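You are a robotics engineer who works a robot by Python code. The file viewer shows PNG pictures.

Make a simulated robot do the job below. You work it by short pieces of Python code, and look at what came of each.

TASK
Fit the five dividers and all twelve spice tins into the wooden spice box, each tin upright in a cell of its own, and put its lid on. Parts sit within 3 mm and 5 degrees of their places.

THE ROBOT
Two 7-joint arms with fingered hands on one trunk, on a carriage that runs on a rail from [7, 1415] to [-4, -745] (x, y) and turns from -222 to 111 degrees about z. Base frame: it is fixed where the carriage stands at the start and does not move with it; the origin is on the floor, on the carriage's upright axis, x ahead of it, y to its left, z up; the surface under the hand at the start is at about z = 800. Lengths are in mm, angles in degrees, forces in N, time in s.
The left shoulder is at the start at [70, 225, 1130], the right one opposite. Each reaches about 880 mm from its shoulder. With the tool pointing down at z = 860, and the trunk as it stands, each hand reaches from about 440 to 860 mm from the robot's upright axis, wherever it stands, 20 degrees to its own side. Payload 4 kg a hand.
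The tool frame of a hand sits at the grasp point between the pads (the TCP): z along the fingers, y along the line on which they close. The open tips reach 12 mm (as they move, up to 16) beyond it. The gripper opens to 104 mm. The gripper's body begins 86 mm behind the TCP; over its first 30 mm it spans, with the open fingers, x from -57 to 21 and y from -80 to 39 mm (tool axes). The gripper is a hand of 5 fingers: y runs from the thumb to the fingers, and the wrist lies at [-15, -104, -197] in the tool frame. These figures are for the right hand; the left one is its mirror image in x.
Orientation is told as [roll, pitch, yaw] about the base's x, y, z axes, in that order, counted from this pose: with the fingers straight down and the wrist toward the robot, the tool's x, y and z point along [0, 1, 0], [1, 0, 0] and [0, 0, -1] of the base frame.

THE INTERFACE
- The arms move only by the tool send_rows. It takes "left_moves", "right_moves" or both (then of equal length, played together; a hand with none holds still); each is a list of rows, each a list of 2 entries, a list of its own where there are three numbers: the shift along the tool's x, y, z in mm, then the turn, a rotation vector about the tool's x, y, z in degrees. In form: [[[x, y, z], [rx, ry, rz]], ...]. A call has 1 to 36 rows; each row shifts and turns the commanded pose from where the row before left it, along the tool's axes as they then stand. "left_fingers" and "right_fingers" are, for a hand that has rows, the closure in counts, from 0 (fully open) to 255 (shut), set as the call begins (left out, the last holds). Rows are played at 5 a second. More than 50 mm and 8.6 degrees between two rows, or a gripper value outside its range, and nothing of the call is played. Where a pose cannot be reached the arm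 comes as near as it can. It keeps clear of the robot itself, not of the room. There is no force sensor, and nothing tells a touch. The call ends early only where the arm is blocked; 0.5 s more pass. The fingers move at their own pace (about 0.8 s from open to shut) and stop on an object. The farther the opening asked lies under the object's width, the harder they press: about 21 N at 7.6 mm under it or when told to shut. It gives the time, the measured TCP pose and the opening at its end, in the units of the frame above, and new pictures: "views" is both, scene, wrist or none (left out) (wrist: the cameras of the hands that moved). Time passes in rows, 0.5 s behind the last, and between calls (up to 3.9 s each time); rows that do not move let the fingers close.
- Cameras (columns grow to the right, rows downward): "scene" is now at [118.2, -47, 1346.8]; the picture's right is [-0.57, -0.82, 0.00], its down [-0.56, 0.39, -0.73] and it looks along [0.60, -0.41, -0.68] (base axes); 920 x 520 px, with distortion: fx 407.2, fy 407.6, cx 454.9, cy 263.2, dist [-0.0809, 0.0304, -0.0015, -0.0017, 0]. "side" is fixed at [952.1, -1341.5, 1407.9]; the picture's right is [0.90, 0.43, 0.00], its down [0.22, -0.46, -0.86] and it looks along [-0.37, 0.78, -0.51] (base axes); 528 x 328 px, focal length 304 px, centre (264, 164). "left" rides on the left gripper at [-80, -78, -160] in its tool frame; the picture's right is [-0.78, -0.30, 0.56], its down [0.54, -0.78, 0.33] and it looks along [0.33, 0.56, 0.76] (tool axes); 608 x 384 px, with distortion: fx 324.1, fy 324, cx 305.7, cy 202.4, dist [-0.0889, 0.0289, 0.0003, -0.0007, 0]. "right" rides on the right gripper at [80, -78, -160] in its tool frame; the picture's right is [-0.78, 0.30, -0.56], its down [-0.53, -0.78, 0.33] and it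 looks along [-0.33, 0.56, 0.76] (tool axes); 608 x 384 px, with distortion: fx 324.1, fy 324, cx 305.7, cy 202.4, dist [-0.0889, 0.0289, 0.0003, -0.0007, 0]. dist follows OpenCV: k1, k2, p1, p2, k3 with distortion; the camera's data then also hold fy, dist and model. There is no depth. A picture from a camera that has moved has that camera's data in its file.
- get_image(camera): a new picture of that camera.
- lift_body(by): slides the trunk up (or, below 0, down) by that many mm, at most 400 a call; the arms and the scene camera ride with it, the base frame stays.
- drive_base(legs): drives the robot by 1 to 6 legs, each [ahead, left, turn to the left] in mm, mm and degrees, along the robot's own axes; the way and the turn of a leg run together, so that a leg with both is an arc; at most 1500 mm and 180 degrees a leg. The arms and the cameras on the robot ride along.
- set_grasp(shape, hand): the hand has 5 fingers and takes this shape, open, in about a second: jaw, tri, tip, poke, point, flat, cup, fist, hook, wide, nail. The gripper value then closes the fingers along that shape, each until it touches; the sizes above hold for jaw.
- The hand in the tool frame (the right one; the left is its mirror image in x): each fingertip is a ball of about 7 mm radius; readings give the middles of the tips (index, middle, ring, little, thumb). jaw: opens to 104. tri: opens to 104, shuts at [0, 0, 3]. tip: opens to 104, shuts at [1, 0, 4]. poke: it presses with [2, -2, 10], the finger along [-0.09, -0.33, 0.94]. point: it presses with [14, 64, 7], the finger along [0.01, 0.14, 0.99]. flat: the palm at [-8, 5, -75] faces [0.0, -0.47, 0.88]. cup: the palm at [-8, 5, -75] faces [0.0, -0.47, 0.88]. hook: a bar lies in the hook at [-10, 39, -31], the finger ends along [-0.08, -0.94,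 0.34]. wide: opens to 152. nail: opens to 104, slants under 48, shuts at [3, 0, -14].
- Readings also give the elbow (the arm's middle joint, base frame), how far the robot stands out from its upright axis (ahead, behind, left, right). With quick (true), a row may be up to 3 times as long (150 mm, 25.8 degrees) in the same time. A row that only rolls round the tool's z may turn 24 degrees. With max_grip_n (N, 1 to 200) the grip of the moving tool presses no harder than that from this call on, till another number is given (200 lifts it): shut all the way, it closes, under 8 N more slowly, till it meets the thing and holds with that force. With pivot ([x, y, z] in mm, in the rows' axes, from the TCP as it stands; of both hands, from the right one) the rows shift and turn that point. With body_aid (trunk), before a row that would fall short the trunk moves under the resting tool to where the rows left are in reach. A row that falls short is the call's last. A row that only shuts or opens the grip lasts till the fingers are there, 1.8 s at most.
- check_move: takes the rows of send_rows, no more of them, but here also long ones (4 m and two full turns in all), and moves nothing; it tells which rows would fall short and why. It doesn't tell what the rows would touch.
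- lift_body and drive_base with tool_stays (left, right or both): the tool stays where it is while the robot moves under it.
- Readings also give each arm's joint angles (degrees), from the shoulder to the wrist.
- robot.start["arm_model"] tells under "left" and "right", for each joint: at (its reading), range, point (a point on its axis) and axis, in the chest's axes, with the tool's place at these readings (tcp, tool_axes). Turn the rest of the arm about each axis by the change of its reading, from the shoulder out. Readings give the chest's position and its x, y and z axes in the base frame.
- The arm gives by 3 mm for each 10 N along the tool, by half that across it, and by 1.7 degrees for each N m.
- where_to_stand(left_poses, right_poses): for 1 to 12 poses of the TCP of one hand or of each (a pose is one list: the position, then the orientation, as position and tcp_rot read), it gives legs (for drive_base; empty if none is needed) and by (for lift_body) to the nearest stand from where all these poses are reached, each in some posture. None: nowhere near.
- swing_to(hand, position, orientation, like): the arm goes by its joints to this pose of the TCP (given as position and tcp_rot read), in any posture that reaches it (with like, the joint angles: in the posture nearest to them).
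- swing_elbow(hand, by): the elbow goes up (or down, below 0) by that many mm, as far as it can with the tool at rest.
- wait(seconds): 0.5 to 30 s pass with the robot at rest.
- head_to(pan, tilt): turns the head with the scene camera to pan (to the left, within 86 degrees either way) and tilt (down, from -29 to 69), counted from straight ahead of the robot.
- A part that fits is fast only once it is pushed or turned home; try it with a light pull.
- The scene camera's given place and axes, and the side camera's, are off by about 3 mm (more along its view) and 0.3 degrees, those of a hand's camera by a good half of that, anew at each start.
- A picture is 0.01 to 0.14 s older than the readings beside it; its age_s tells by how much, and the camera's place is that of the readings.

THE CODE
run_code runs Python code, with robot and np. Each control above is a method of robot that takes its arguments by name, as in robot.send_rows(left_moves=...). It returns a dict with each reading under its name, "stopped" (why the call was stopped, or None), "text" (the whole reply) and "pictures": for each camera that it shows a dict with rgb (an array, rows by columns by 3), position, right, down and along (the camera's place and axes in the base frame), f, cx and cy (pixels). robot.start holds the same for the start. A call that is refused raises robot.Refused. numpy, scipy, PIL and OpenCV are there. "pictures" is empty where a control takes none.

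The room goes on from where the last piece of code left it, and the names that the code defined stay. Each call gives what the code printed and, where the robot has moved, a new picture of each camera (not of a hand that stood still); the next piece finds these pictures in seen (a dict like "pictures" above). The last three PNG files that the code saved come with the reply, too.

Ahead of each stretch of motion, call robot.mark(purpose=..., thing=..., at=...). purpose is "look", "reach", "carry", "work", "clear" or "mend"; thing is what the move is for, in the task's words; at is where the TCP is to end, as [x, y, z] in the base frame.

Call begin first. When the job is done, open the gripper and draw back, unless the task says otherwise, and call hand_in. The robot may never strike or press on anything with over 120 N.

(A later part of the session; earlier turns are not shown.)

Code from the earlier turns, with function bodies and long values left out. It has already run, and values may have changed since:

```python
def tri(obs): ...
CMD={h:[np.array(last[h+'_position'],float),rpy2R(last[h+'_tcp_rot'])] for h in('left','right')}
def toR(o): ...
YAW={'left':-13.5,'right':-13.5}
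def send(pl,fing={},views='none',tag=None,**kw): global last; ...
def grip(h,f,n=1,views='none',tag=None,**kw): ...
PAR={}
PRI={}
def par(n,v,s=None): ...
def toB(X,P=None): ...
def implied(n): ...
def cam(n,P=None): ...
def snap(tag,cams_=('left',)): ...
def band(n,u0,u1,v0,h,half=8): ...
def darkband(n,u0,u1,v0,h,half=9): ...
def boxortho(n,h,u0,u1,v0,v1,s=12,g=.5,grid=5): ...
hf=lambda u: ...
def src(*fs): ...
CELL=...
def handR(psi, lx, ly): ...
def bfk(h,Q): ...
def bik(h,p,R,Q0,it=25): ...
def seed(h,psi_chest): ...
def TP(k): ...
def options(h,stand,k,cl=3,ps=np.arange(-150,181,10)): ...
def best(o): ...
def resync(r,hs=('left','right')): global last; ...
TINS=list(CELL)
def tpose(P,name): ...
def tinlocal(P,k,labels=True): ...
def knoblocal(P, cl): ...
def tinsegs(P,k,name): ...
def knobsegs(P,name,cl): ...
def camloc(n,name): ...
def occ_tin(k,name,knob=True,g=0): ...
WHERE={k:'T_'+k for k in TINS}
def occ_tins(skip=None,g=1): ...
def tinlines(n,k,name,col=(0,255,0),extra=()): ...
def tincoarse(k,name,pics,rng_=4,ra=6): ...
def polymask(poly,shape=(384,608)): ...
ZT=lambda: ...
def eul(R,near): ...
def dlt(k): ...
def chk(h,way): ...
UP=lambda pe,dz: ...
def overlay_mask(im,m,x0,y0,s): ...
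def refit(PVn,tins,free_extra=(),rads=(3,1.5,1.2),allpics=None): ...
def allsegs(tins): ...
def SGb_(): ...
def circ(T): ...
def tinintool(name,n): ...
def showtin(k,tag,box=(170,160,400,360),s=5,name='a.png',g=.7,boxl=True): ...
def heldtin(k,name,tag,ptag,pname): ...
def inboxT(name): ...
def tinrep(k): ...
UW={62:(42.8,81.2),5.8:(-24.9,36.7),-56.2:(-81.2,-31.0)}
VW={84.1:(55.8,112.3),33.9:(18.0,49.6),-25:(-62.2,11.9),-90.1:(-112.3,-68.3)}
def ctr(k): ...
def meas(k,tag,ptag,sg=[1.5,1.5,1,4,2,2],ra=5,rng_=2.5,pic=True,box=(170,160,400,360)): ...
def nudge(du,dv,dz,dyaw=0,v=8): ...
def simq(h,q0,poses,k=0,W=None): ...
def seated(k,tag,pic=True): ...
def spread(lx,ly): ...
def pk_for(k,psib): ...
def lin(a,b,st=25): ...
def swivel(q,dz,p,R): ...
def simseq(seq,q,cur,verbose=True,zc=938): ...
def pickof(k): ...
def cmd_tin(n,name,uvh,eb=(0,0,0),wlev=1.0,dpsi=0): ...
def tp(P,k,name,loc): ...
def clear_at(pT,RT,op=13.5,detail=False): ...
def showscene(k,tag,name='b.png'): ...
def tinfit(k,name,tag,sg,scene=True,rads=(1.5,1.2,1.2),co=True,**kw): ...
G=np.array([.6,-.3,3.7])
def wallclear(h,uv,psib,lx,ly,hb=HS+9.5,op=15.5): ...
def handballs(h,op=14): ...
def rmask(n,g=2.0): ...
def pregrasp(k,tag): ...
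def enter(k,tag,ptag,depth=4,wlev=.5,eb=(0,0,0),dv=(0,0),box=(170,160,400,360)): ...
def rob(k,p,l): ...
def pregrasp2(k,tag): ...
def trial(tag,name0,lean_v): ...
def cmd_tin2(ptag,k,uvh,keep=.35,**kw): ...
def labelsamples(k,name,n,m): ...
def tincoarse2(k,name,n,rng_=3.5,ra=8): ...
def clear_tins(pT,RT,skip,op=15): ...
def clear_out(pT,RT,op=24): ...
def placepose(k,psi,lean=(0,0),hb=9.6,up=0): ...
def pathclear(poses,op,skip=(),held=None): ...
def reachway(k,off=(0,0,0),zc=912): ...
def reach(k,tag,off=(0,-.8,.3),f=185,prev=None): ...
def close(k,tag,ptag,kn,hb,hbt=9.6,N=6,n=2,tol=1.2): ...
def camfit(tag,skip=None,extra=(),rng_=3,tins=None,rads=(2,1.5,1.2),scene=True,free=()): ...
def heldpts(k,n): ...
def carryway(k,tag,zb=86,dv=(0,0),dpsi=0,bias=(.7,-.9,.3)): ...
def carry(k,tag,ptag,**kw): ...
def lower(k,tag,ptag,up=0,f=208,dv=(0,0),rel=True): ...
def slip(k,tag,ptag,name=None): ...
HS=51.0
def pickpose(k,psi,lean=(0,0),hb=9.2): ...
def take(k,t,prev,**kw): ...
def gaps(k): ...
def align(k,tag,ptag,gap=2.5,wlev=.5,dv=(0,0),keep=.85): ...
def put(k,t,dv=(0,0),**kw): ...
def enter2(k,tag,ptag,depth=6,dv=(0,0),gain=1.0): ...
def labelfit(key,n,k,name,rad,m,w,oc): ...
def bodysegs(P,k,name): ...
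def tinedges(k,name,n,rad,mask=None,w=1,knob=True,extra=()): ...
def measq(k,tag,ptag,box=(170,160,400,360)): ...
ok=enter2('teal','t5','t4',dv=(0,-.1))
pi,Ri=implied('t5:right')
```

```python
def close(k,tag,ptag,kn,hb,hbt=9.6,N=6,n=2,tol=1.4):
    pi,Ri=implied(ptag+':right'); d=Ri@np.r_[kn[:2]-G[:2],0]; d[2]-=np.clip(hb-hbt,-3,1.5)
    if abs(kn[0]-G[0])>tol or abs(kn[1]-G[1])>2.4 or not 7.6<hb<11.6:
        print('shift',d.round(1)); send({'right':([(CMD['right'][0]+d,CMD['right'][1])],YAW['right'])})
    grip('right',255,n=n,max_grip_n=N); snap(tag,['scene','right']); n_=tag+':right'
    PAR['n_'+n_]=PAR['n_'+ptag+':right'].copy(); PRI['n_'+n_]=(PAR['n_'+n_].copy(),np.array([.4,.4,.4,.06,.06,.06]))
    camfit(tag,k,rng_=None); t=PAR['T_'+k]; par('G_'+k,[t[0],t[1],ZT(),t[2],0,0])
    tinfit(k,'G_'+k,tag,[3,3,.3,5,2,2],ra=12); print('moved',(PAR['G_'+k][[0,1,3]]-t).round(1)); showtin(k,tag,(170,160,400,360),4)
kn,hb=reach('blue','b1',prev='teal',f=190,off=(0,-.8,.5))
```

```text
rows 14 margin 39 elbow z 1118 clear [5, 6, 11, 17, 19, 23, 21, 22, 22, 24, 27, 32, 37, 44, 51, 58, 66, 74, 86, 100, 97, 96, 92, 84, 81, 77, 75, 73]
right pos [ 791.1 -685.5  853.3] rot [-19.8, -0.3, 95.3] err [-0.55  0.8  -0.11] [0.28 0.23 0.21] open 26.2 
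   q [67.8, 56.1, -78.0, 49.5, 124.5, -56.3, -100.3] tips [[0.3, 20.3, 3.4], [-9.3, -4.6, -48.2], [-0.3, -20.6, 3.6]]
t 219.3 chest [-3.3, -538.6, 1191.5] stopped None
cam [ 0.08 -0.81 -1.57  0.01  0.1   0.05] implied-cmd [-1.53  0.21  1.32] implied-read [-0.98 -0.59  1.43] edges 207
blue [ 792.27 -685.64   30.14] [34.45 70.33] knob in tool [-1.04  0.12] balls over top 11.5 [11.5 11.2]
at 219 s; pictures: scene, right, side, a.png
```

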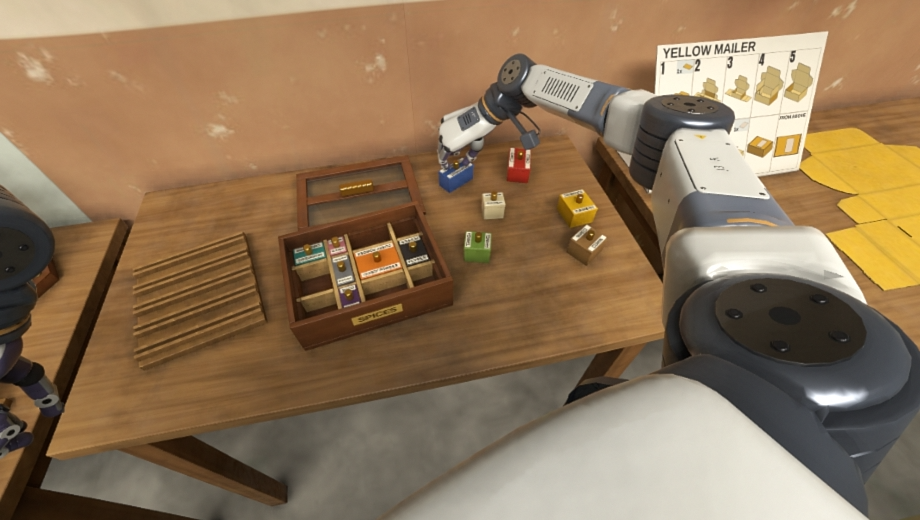

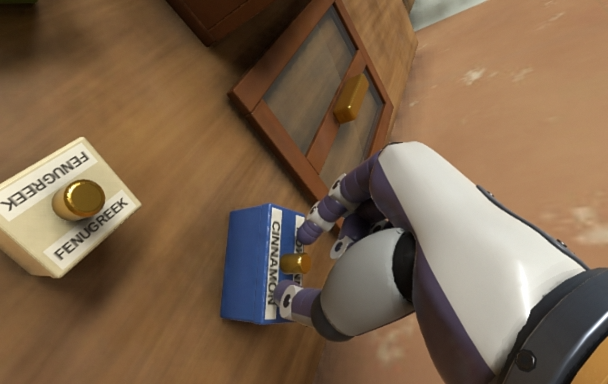

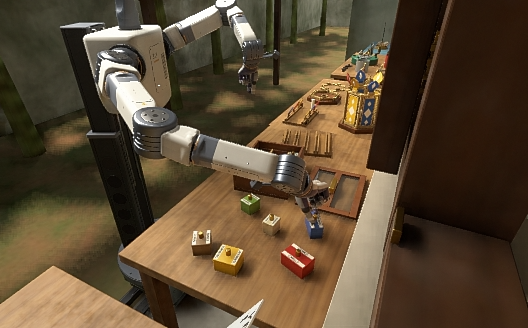

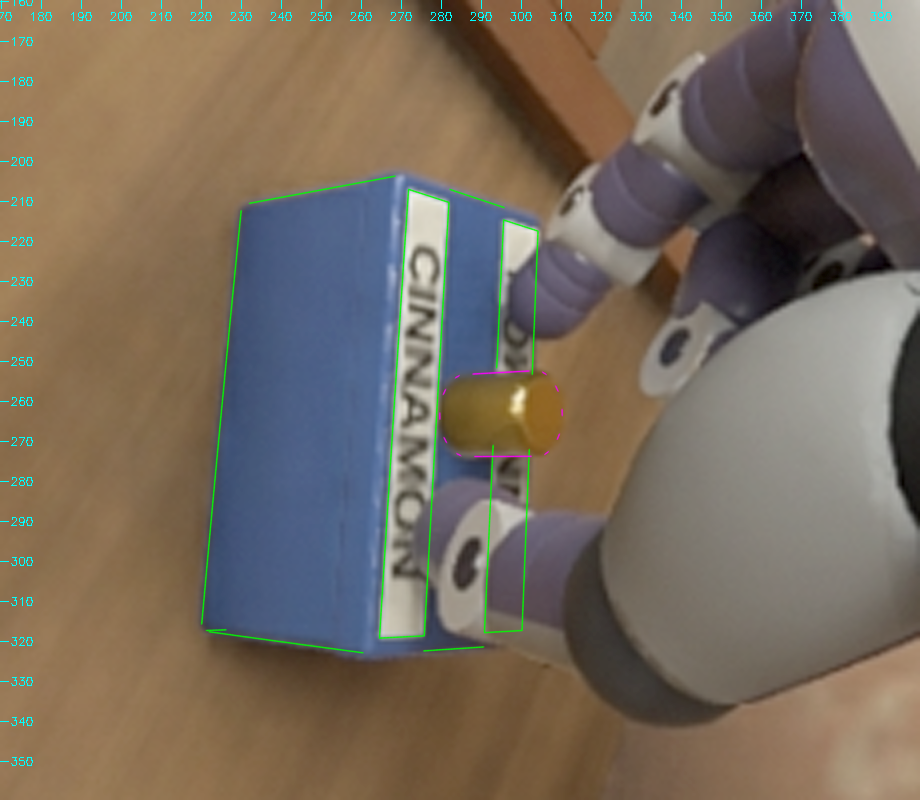

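```python
close('blue','b2','b1',kn*np.array([.6,1,1]),hb-.5)
```

```text
right pos [ 791.2 -685.2  853.5] rot [-19.8, -0.3, 95.3] err [-0.45  1.1   0.09] [0.28 0.23 0.21] open 8.0 
   q [67.8, 56.1, -78.0, 49.6, 124.5, -56.2, -100.3] tips [[1.2, 10.3, 4.1], [-8.9, -3.6, -53.5], [-0.3, -12.7, 3.2]]
t 221.1 chest [-3.2, -538.6, 1191.5] stopped None
cam [-0.09 -0.66 -1.52  0.05  0.09  0.02] implied-cmd [-1.49  0.38  1.26] implied-read [-1.03 -0.72  1.17] edges 100
coarse [ 8.36  0.5  -0.5   1.  ]
G_blue [ 792.19 -686.36  840.38   31.45    0.29    0.74] +- [0.17 0.13 0.2  0.32 0.32 0.31] 
  knob axis at ball height (tool) [-0.94 -0.64] tips mid [ 0.45 -1.2 ] balls over top [10.1 11.3]
moved [-0.1 -0.7  1.3]
at 221 s; pictures: scene, right, side, a.png
```

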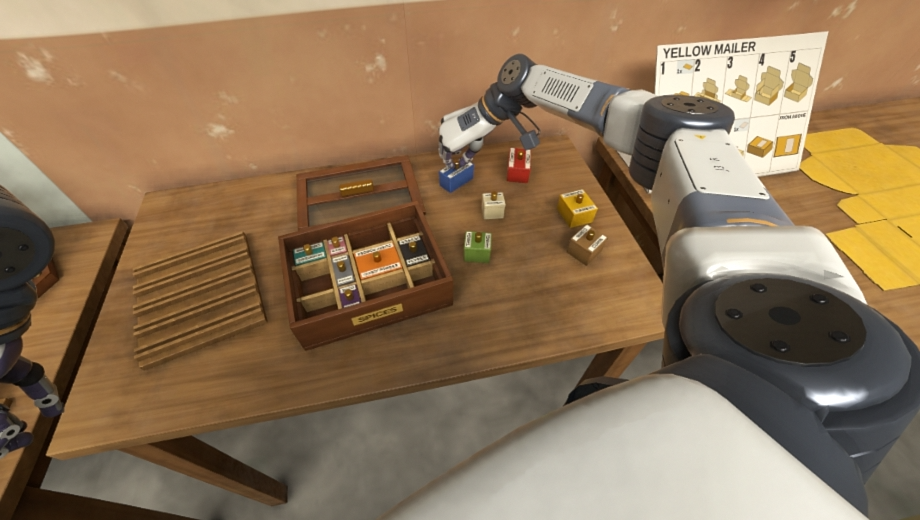

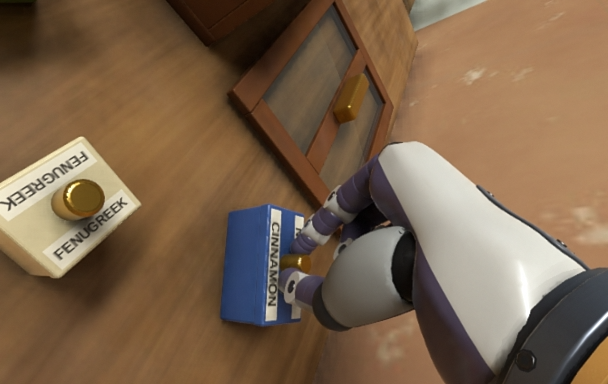

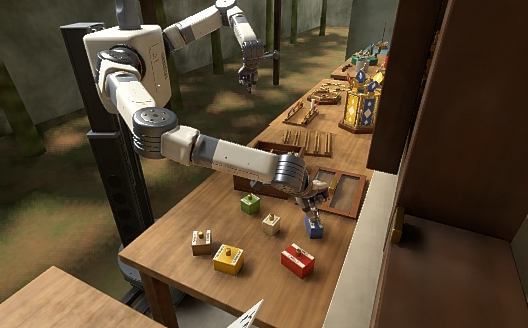

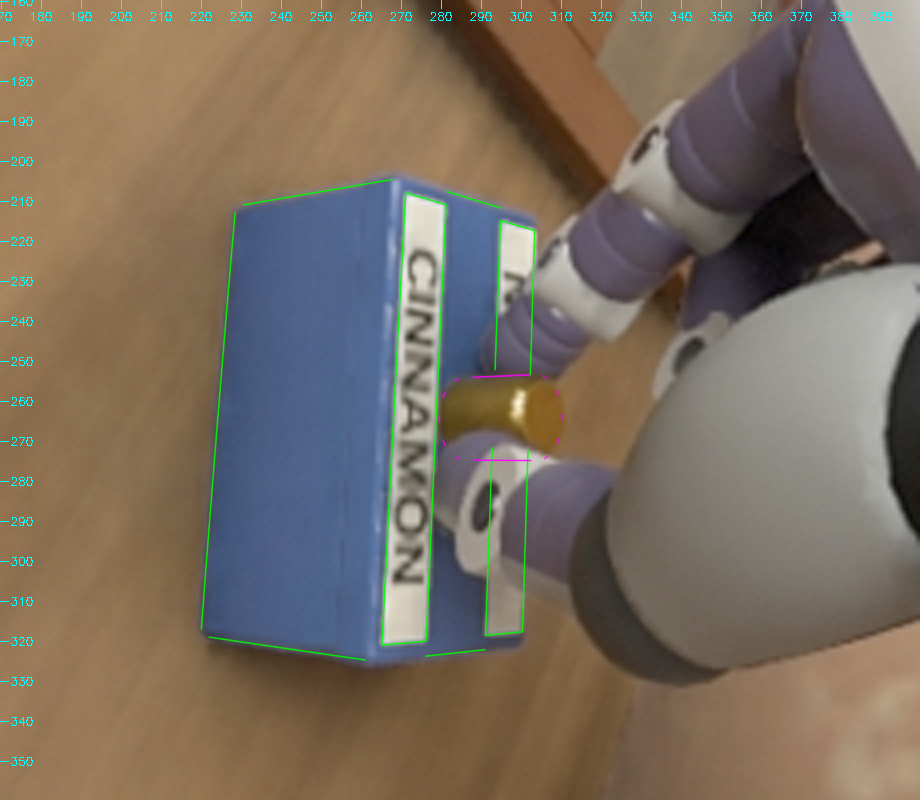

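```python
import inspect
carry('blue','b3','b2',bias=(.3,-.3,.3))
```

```text
rows 13 margin 34 elbow z 1121 [-20.4  -0.   71.5] hand clear 31.0 tin clear [74, 74, 74, 74, 75, 76, 77, 80, 77, 61, 44, 31, 22, 16, 14, 13, 13, 13, 11, 10, 7, 8, 8, 8, 8, 8]
right pos [ 623.8 -490.4  910.5] rot [-20.4, 0.1, 71.8] err [ 0.09 -1.65 -0.36] [-0.13  0.04  0.28] open 8.0 
   q [79.3, 57.2, -92.5, 108.6, 53.4, -47.3, 11.6] tips [[1.2, 10.3, 4.1], [-8.6, -2.4, -58.9], [-0.3, -12.7, 3.2]]
t 224.2 chest [-3.8, -537.3, 1192.9] stopped None
cam [-0.81  0.13 -0.01  0.2   0.1   0.09] implied-cmd [-0.2  -0.18 -0.4 ] implied-read [-0.29  1.47 -0.04] edges 1291
rigid [ 62.03 -25.72  95.13   0.15   0.42   0.19]
coarse [ 8.27  0.   -0.5   1.  ]
H_blue_b3 [ 624.88 -490.65  896.5     6.82   -2.63    1.13] +- [0.27 0.08 0.27 0.32 0.3  0.31] 
  knob axis at ball height (tool) [-0.58 -0.68] tips mid [ 0.45 -1.2 ] balls over top [10.3 10.5]
blue top [ 61.57 -26.06  95.43] yaw -1.1 top leans (u,v) deg [1.2 2.6] bottom off centre [-1.24 -2.68] low h 54.6 gaps near,far,right,left [ 0.1  2.6 -1.1  4.3]
('slip px,px,deg', array([-0.  ,  0.2 , -0.94]), 0.054)
at 224 s; pictures: scene, right, side, a.png, b.png
```

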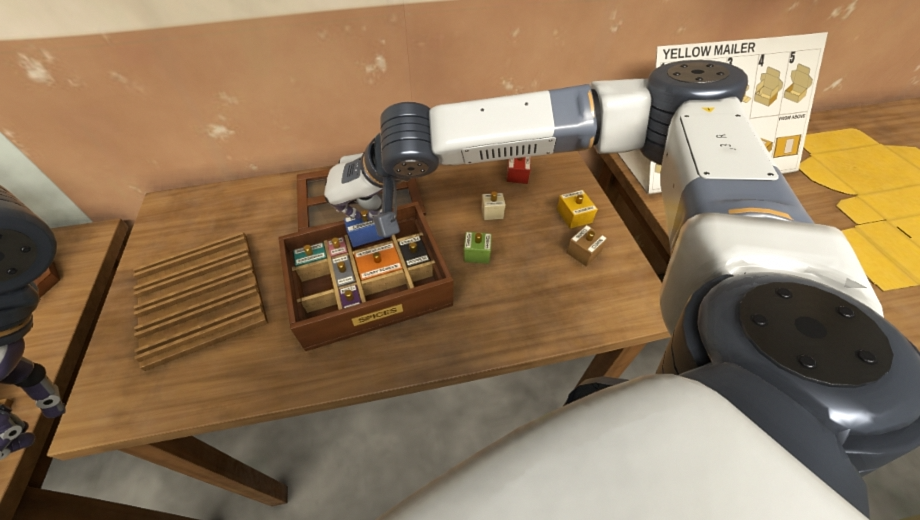

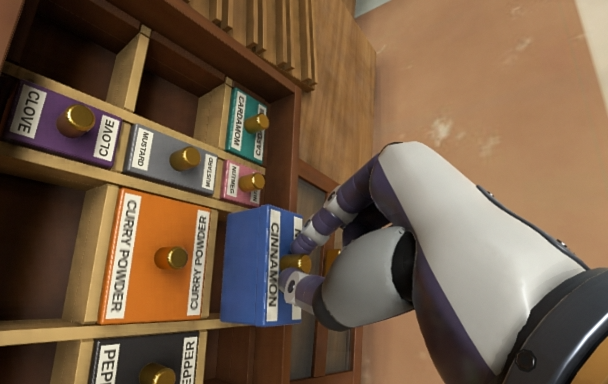

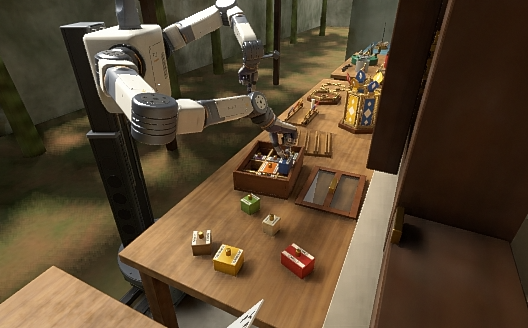

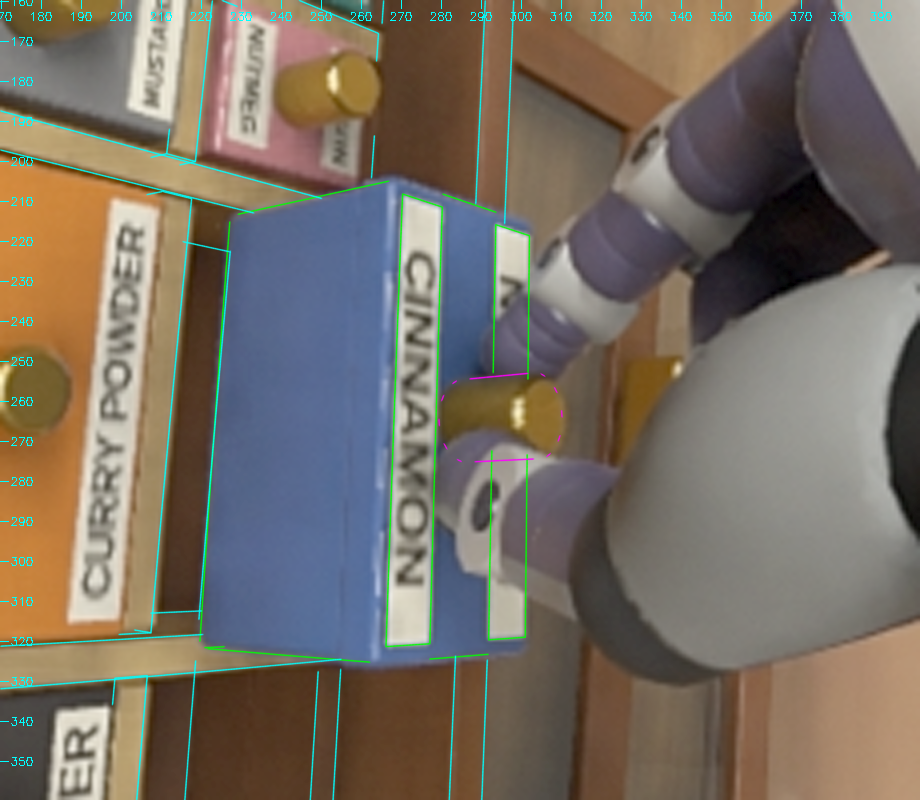

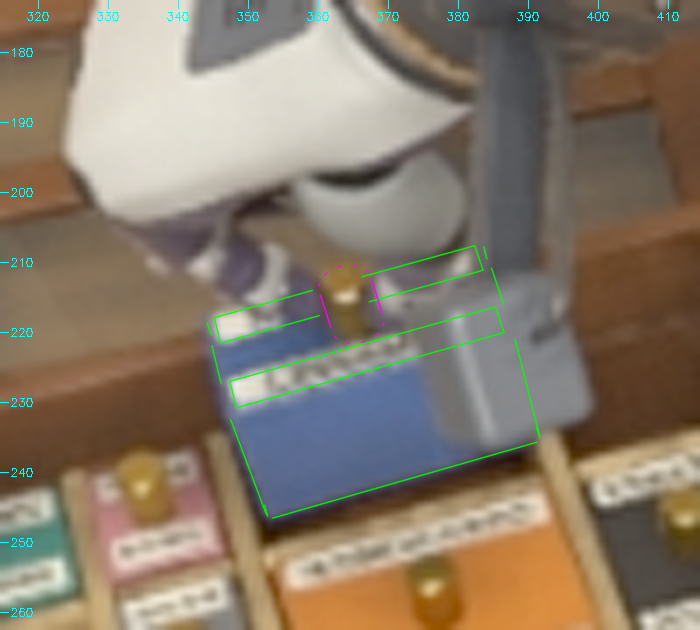

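```python
put('blue','b')
```

```text
step [ 0.4  1.5 -8.1] [ 0.  -1.4  1.1]
right pos [ 625.5 -486.7  903.2] rot [-20.2, -1.6, 72.5] err [1.35 0.57 0.45] [ 0.18  0.1  -0.08] open 8.0 
   q [77.7, 57.7, -92.3, 108.3, 52.0, -44.3, 11.7] tips [[1.2, 10.3, 4.1], [-8.6, -2.4, -58.9], [-0.3, -12.7, 3.2]]
t 225.1 chest [-3.8, -537.4, 1192.9] stopped None
('slip px,px,deg', array([ 0.02,  0.07, -0.16]), 0.02)
cam [-0.57  1.39 -0.53  0.21  0.09  0.07] implied-cmd [ 0.32 -0.27  0.37] implied-read [-1.03 -0.84 -0.08] edges 1268
rigid [ 62.86 -24.4   88.06  -0.35   0.62   1.01]
coarse [8.59 0.   0.   0.  ]
H_blue_b4 [ 625.87 -488.88  889.23    7.48   -1.22    0.43] +- [0.22 0.08 0.22 0.28 0.27 0.28] 
  knob axis at ball height (tool) [-0.49 -0.72] tips mid [ 0.45 -1.2 ] balls over top [10.2 10.3]
blue top [ 62.79 -24.44  88.17] yaw -0.4 top leans (u,v) deg [0.4 1.2] bottom off centre [ 0.5  -0.12] low h 48.3 gaps near,far,right,left [2.2 1.2 1.7 1.9]
step [-0.5  0.1] -9.6 0.4
right pos [ 624.8 -487.   893. ] rot [-20.2, -1.5, 72.5] err [ 1.16  0.23 -0.15] [ 0.08  0.13 -0.08] open 8.0 
   q [76.5, 57.2, -92.5, 107.6, 50.6, -43.5, 12.3] tips [[1.2, 10.3, 4.1], [-8.6, -2.4, -58.9], [-0.3, -12.7, 3.2]]
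t 226.2 chest [-3.9, -537.5, 1192.9] stopped None
('slip px,px,deg', array([ 0.  , -0.04,  0.06]), 0.022)
cam [-0.64  0.28 -0.12  0.21  0.07  0.09] implied-cmd [ 0.28  0.6  -0.16] implied-read [-0.87  0.37 -0.02] edges 1276
rigid [ 62.37 -23.46  78.03  -0.39   0.48   1.24]
coarse [8.79 0.   0.   0.  ]
H_blue_b5 [ 625.32 -487.97  879.1     7.51   -1.22    0.42] +- [0.24 0.09 0.22 0.3  0.29 0.36] 
  knob axis at ball height (tool) [-0.48 -0.73] tips mid [ 0.45 -1.2 ] balls over top [10.2 10.3]
blue top [ 62.38 -23.46  78.04] yaw -0.4 top leans (u,v) deg [0.4 1.2] bottom off centre [0.08 0.87] low h 38.2 gaps near,far,right,left [1.8 1.7 2.6 0.9]
slip 0.04, z lag change -0.6
step [ -0.   -0.9 -27. ] wall (np.float64(12.8), [-4.0, 24.0, -6.0]) (np.float64(10.7), [-4.0, 29.0, -6.0])
right pos [ 623.5 -488.7  865.6] rot [-20.2, -1.6, 72.5] err [-0.11 -0.56 -0.5 ] [ 0.18  0.1  -0.08] open 8.0 
   q [73.1, 56.6, -92.8, 106.0, 46.9, -41.0, 13.8] tips [[1.2, 10.3, 4.1], [-8.6, -2.4, -58.9], [-0.3, -12.7, 3.2]]
t 227.4 chest [-3.8, -537.4, 1192.9] stopped None
('slip px,px,deg', array([ 0.02, -0.02,  0.28]), 0.046)
cam [-0.37  0.53  0.32  0.13  0.15 -0.02] implied-cmd [ 0.03  0.01 -0.26] implied-read [0.13 0.58 0.24] edges 1272
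rigid [ 61.92 -24.92  50.91  -0.32   0.3    1.29]
coarse [8.83 0.   0.   0.  ]
H_blue_b6 [ 625.1  -489.4   851.98    7.64   -0.83    0.14] +- [0.35 0.11 0.33 0.39 0.4  0.46] 
  knob axis at ball height (tool) [-0.51 -0.73] tips mid [ 0.45 -1.2 ] balls over top [10.1 10.4]
blue top [ 61.97 -24.85  50.92] yaw -0.2 top leans (u,v) deg [0.1 0.8] bottom off centre [-0.13 -0.26] low h 11.4 gaps near,far,right,left [1.7 2.  1.6 2.1]
right pos [ 623.4 -488.9  865.9] rot [-20.1, -1.5, 72.5] err [-0.21 -0.76 -0.2 ] [ 0.11  0.22 -0.08] open 18.7 
   q [73.1, 56.6, -92.8, 106.1, 47.0, -41.0, 13.8] tips [[0.6, 16.5, 5.6], [-8.6, -3.9, -49.1], [0.6, -18.0, 3.3]]
t 228.8 chest [-3.9, -537.4, 1192.9] stopped None
cam [-0.64  0.71  0.72  0.13  0.17  0.01] implied-cmd [ 0.21 -0.13 -0.53] implied-read [ 0.41  0.64 -0.32] edges 1265
coarse [ 8.83 -0.5  -0.5   0.  ]
P_blue [ 625.49 -489.61  851.39    7.87   -0.08   -0.09] +- [0.36 0.11 0.33 0.37 0.37 0.43] 
  knob axis at ball height (tool) [-0.47 -0.9 ] tips mid [ 0.6  -0.75] balls over top [ 9.2 10.3]
blue top [ 62.32 -25.11  50.33] yaw -0.0 top leans (u,v) deg [-0.1  0.1] bottom off centre [ 0.38 -0.01] low h 11.3 gaps near,far,right,left [2.4 1.6 1.9 1.9]
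at 229 s; pictures: scene, right, side, b.png, a.png
```

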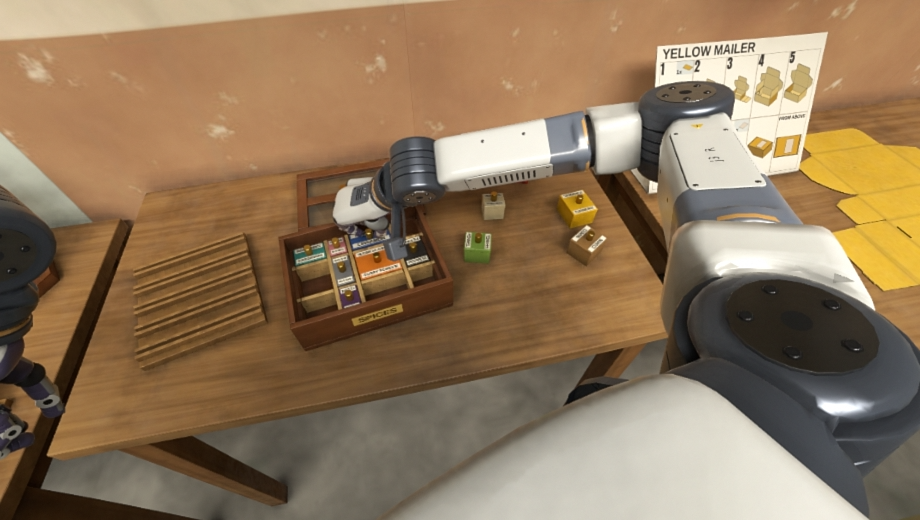

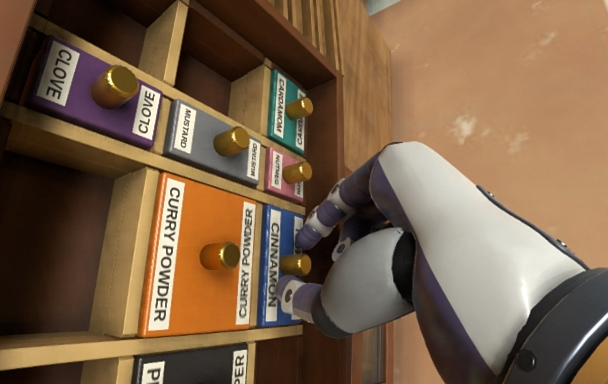

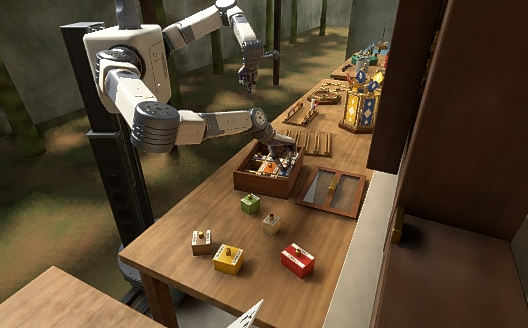

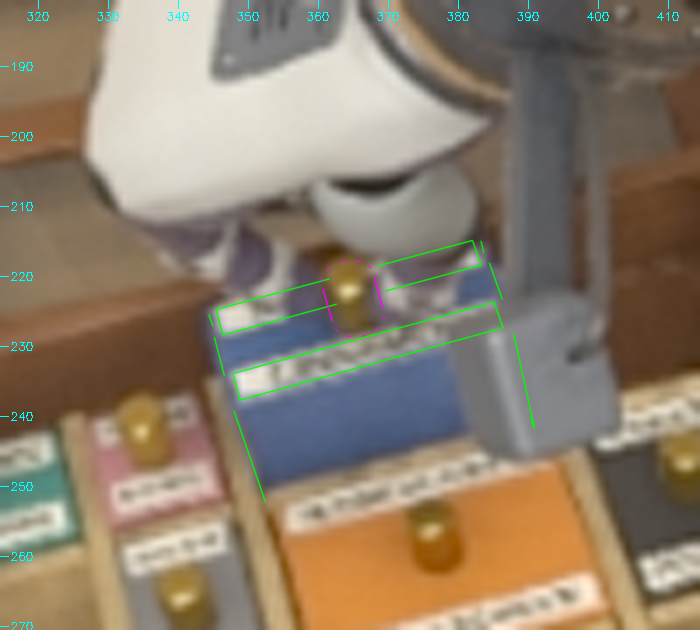

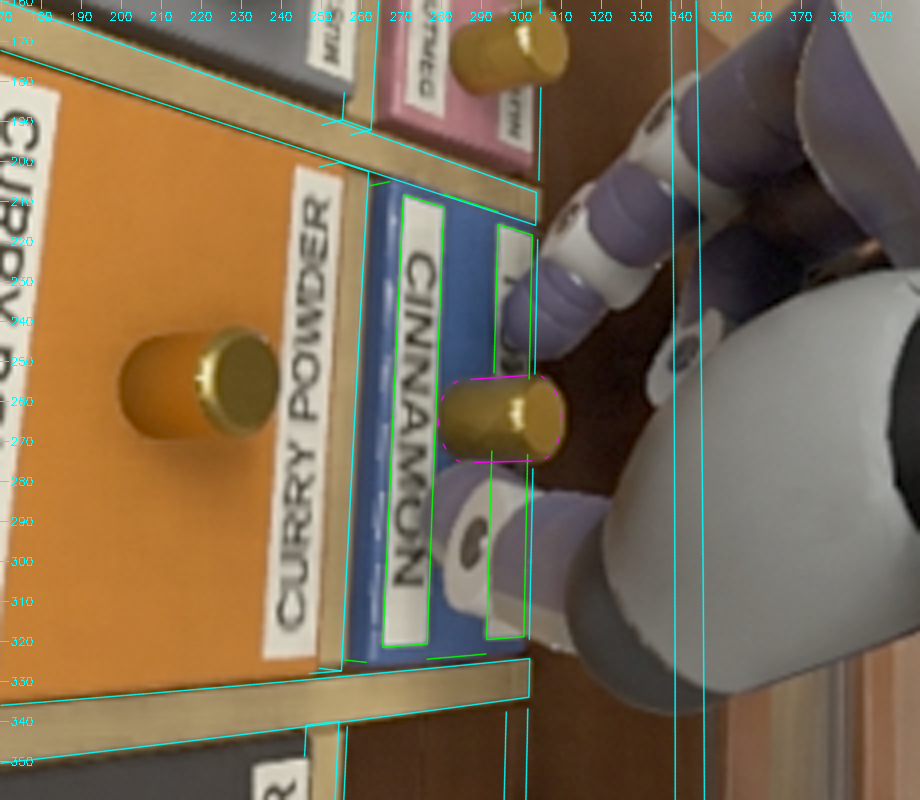

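```python
print(CELL); print(UW,VW)
for k in ['brown','green','cream','red','yellow']:
    print(k,PAR['S_'+k].round(1),ctr(k).round(1),[np.round(x,1) if not isinstance(x,tuple) else x for x in pickof(k)])
```

```text
{'blue': (62, -25), 'red': (-56.2, -25), 'orange': (5.8, -25), 'pink': (62, 33.9), 'purple': (-56.2, 33.9), 'grey': (5.8, 33.9), 'teal': (62, 84.1), 'brown': (-56.2, 84.1), 'yellow': (5.8, 84.1), 'cream': (62, -90.1), 'green': (-56.2, -90.1), 'black': (5.8, -90.1)}
{62: (42.8, 81.2), 5.8: (-24.9, 36.7), -56.2: (-81.2, -31.0)} {84.1: (55.8, 112.3), 33.9: (18.0, 49.6), -25: (-62.2, 11.9), -90.1: (-112.3, -68.3)}
brown [46.3 52.4] [-56.1  84. ] [array([ 547.6, -881.3,  852.7]), array([15. , -2. , 83.6])]
green [46.3 40.4] [-56.1 -90.3] [array([ 585.8, -679.4,  852.7]), array([10. ,  6. , 99.5])]
cream [34.4 40.4] [ 62.  -90.3] [array([ 683.3, -736.5,  852.8]), array([-28. ,   3.8,  47. ])]
red [46.3 70.3] [-56.1 -25.2] [array([ 796.2, -828.6,  852.9]), array([-10. ,   5. ,  29.2])]
yellow [58.3 52.4] [ 5.9 84. ] [array([ 641.4, -901.6,  852.9]), array([0. , 0. , 5.7])]
at 229 s; pictures: none, as the robot has not moved
```

```python
take('brown','w','blue',f=195,off=(0,-.8,.7))
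```

```text
rows 16 margin 22 elbow z 1134 clear [10, 11, 11, 15, 23, 30, 36, 30, 23, 24, 23, 24, 34, 43, 44, 43, 45, 54, 67, 79, 93, 86, 81, 79, 76, 73, 68, 59, 53, 48, 46, 43]
right pos [ 549.4 -883.2  854.4] rot [14.9, -2.0, 83.6] err [ 1.81 -1.12  1.04] [ 0.01 -0.11 -0.05] open 23.6 
   q [65.0, 90.8, -93.4, 74.1, 142.3, -73.2, -89.3] tips [[-0.1, 19.0, 3.7], [-8.0, -3.7, -47.0], [-0.3, -19.4, 3.7]]
t 232.4 chest [-2.1, -539.0, 1188.1] stopped None
cam [ 0.54 -1.39  0.96 -0.09  0.07  0.04] implied-cmd [1.21 1.11 0.92] implied-read [-0.6   2.23 -0.12] edges 353
brown [ 546.15 -881.45   31.79] [46.38 52.7 ] knob in tool [ 1.75 -0.78] balls over top 11.1 [11.3  9.9]
right pos [ 549.  -883.4  854.7] rot [14.9, -2.1, 83.5] err [ 1.41 -1.32  1.34] [ 0.11 -0.12 -0.15] open 9.0 
   q [65.0, 90.9, -93.4, 74.2, 142.3, -73.1, -89.2] tips [[1.6, 10.8, 4.2], [-8.0, -2.6, -54.0], [0.3, -14.1, 2.9]]
t 234.2 chest [-2.3, -539.1, 1188.1] stopped None
cam [ 0.88 -1.2   1.41 -0.12  0.04 -0.01] implied-cmd [1.35 1.07 0.73] implied-read [-0.06  2.38 -0.61] edges 265
coarse [ 7.01  0.   -0.5   3.  ]
G_brown [ 546.33 -881.93  839.9    34.57   -0.05    0.48] +- [0.08 0.11 0.21 0.22 0.3  0.26] 
  knob axis at ball height (tool) [ 1.57 -1.25] tips mid [ 0.95 -1.65] balls over top [11.  10.9]
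moved [ 0.2 -0.5  2.8]
at 234 s; pictures: scene, right, side, a.png
```

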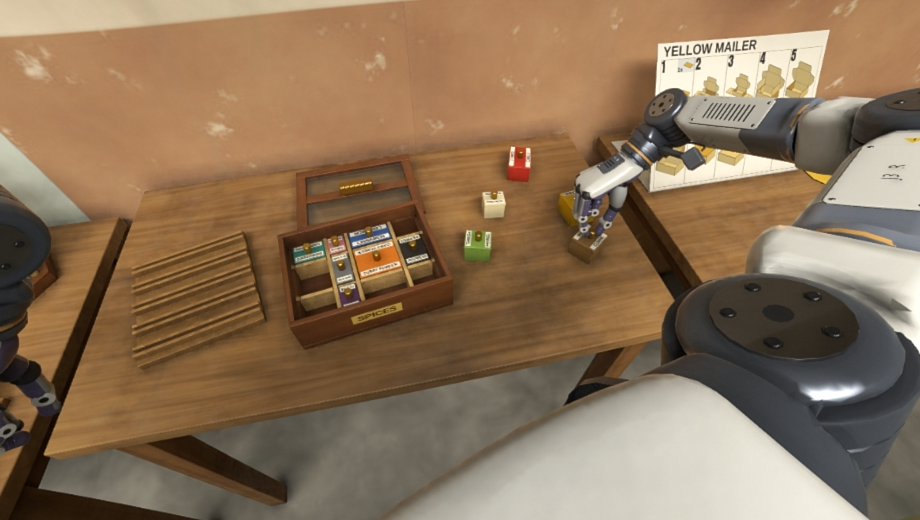

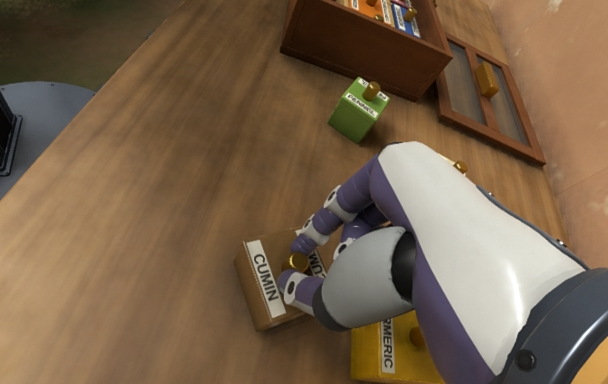

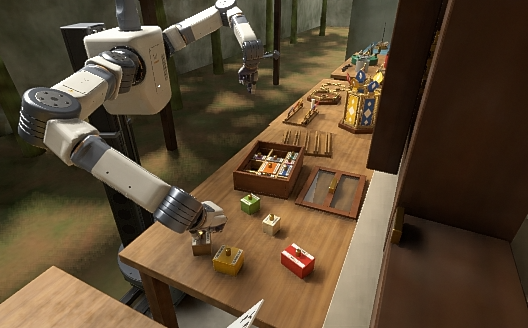

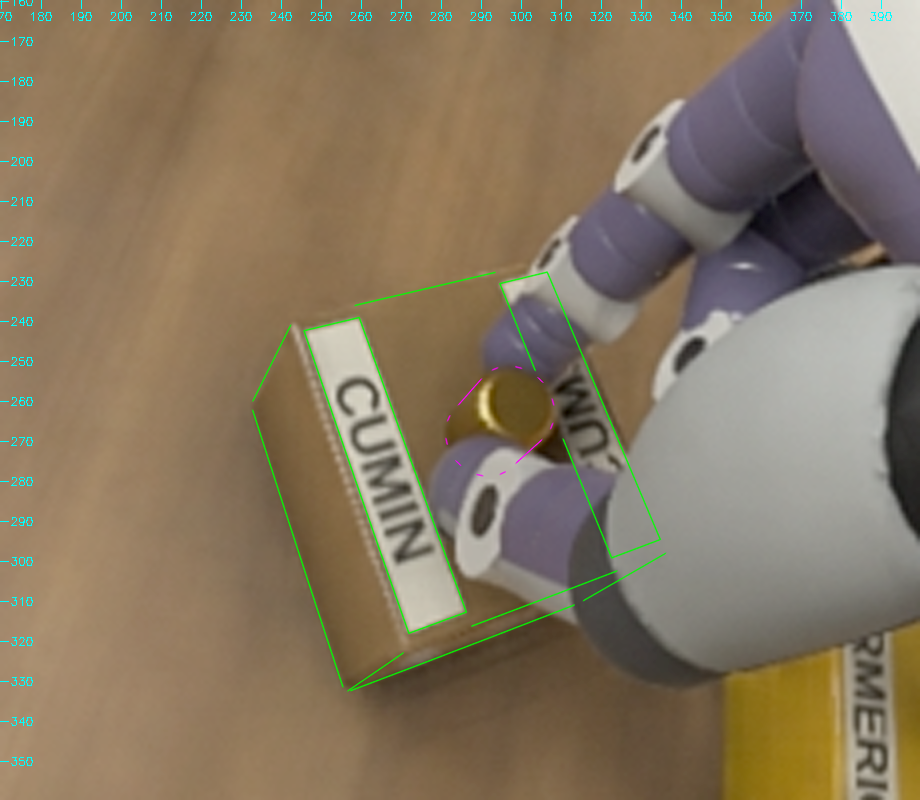

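```python
carry('brown','w3','w2',bias=(.3,-.3,.3))
```

```text
rows 18 margin 22 elbow z 1125 [14.8 -2.2 57. ] hand clear 34.0 tin clear [32, 32, 32, 32, 32, 35, 42, 54, 66, 81, 81, 67, 57, 52, 48, 44, 36, 18, 13, 13, 13, 14, 14, 14, 14, 14, 14, 14, 13, 13, 9, 8, 8, 8, 8, 8]
right pos [ 496.3 -397.6  909.5] rot [14.6, -2.4, 57.1] err [ 0.08  0.78 -1.29] [ 0.08 -0.33  0.13] open 8.8 
   q [74.0, 51.3, -86.8, 114.4, 64.1, -45.6, 42.1] tips [[1.6, 10.8, 4.2], [-7.9, -2.5, -59.0], [0.3, -12.9, 1.9]]
t 238.2 chest [-3.4, -538.0, 1182.3] stopped None
cam [ 0.85  0.68 -0.63 -0.06 -0.05  0.02] implied-cmd [ 0.42 -0.17 -0.4 ] implied-read [ 0.34 -0.95  0.88] edges 295
rigid [-55.42  83.52  95.11   0.22   0.12  -0.13]
coarse [8.36 0.5  0.   1.  ]
H_brown_w3 [ 494.49 -397.76  895.54    8.73   -1.71    1.23] +- [0.13 0.12 0.35 0.21 0.27 0.25] 
  knob axis at ball height (tool) [ 1.55 -0.17] tips mid [ 0.95 -1.05] balls over top [12.1 12.1]
brown top [-54.85  83.83  94.48] yaw 0.9 top leans (u,v) deg [1.2 1.7] bottom off centre [ 0.42 -1.4 ] low h 54.2 gaps near,far,right,left [1.9 1.1 0.2 3. ]
('slip px,px,deg', array([ 0.48, -0.61, -0.69]), 0.071)
at 238 s; pictures: scene, right, side, a.png, b.png
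```

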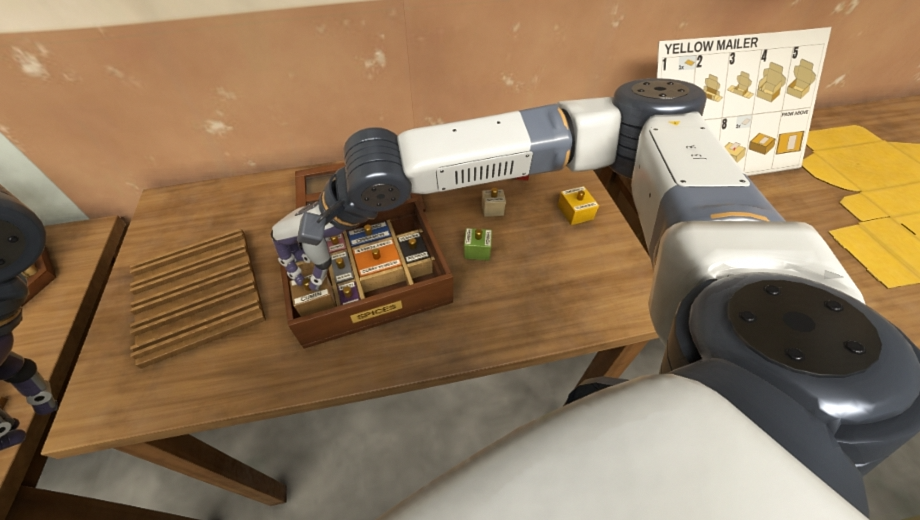

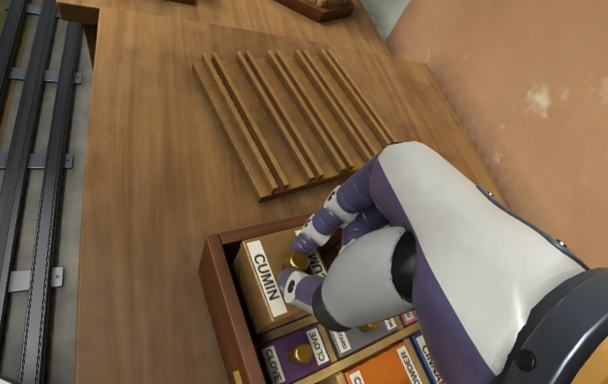

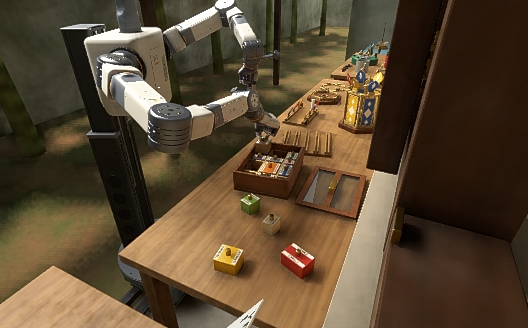

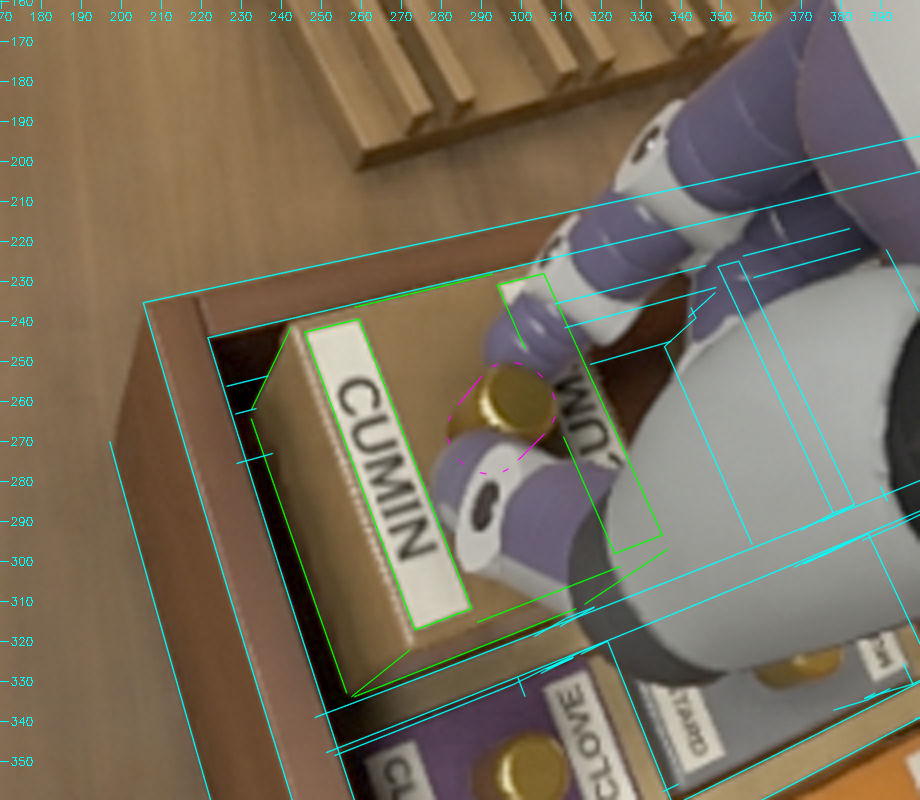

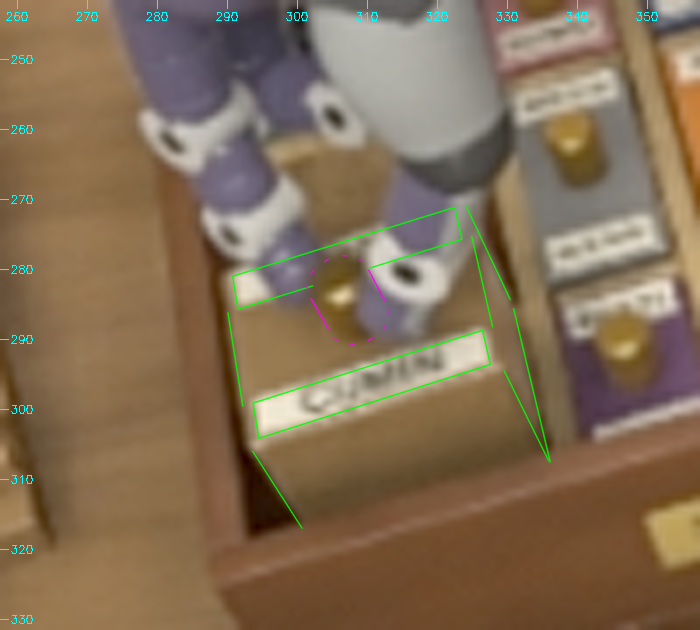

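```python
put('brown','w',f=212)
```

```text
step [-1.   0.4 -7.2] [ 0.1 -1.  -0.8]
right pos [ 495.5 -397.7  902.4] rot [14.8, -3.1, 56.3] err [ 0.28  0.31 -1.21] [-0.17 -0.07  0.18] open 8.8 
   q [72.6, 51.5, -86.8, 114.8, 61.4, -44.5, 43.9] tips [[1.6, 10.8, 4.2], [-7.9, -2.5, -59.0], [0.3, -12.9, 1.9]]
t 239.1 chest [-3.3, -538.1, 1182.3] stopped None
('slip px,px,deg', array([0.01, 0.03, 0.01]), 0.027)
cam [ 0.52  0.56 -0.51  0.02 -0.06 -0.1 ] implied-cmd [ 0.45 -0.15 -0.07] implied-read [ 0.17 -0.46  1.14] edges 299
rigid [-55.65  84.53  87.64   0.19   0.83   1.08]
coarse [8.61 0.   0.   0.  ]
H_brown_w4 [ 493.67 -397.15  888.59    7.99   -1.31    0.59] +- [0.12 0.11 0.29 0.2  0.26 0.29] 
  knob axis at ball height (tool) [ 1.59 -0.11] tips mid [ 0.95 -1.05] balls over top [12.2 12.2]
brown top [-55.59  84.54  87.53] yaw 0.1 top leans (u,v) deg [0.6 1.3] bottom off centre [ 0.11 -0.4 ] low h 47.7 gaps near,far,right,left [2.  1.7 1.5 2.3]
step [-0.1  0.4] -9.0 -0.1
right pos [ 495.8 -398.9  894.5] rot [14.8, -3.1, 56.3] err [ 0.58 -0.89 -0.14] [-0.17 -0.07  0.18] open 8.3 
   q [71.6, 51.5, -87.0, 114.5, 60.4, -43.8, 44.0] tips [[2.7, 9.5, 3.2], [-7.9, -2.5, -59.0], [0.3, -12.9, 1.9]]
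t 240.1 chest [-3.2, -538.1, 1182.3] stopped None
('slip px,px,deg', array([-0.47,  0.26, -1.29]), 0.046)
cam [-0.07  0.78 -0.61 -0.02 -0.06 -0.06] implied-cmd [-0.03 -1.33 -0.08] implied-read [-0.61 -0.44  0.05] edges 293
rigid [-56.23  83.44  78.54   0.08   0.63   1.34]
coarse [7.94 0.   0.   0.  ]
H_brown_w5 [ 493.03 -398.12  879.34    9.56   -0.1    -0.98] +- [0.15 0.13 0.37 0.22 0.29 0.45] 
  knob axis at ball height (tool) [ 2.07 -0.43] tips mid [ 1.5 -1.7] balls over top [13.2 12.9]
brown top [-56.35  83.67  78.28] yaw 1.7 top leans (u,v) deg [-1.   0.1] bottom off centre [ 0.41 -0.43] low h 38.9 gaps near,far,right,left [1.6 0.7 0.8 1.7]
slip 0.65, z lag change 1.1
CHECK ENTRY
at 240 s; pictures: scene, right, side, a.png, b.png
```

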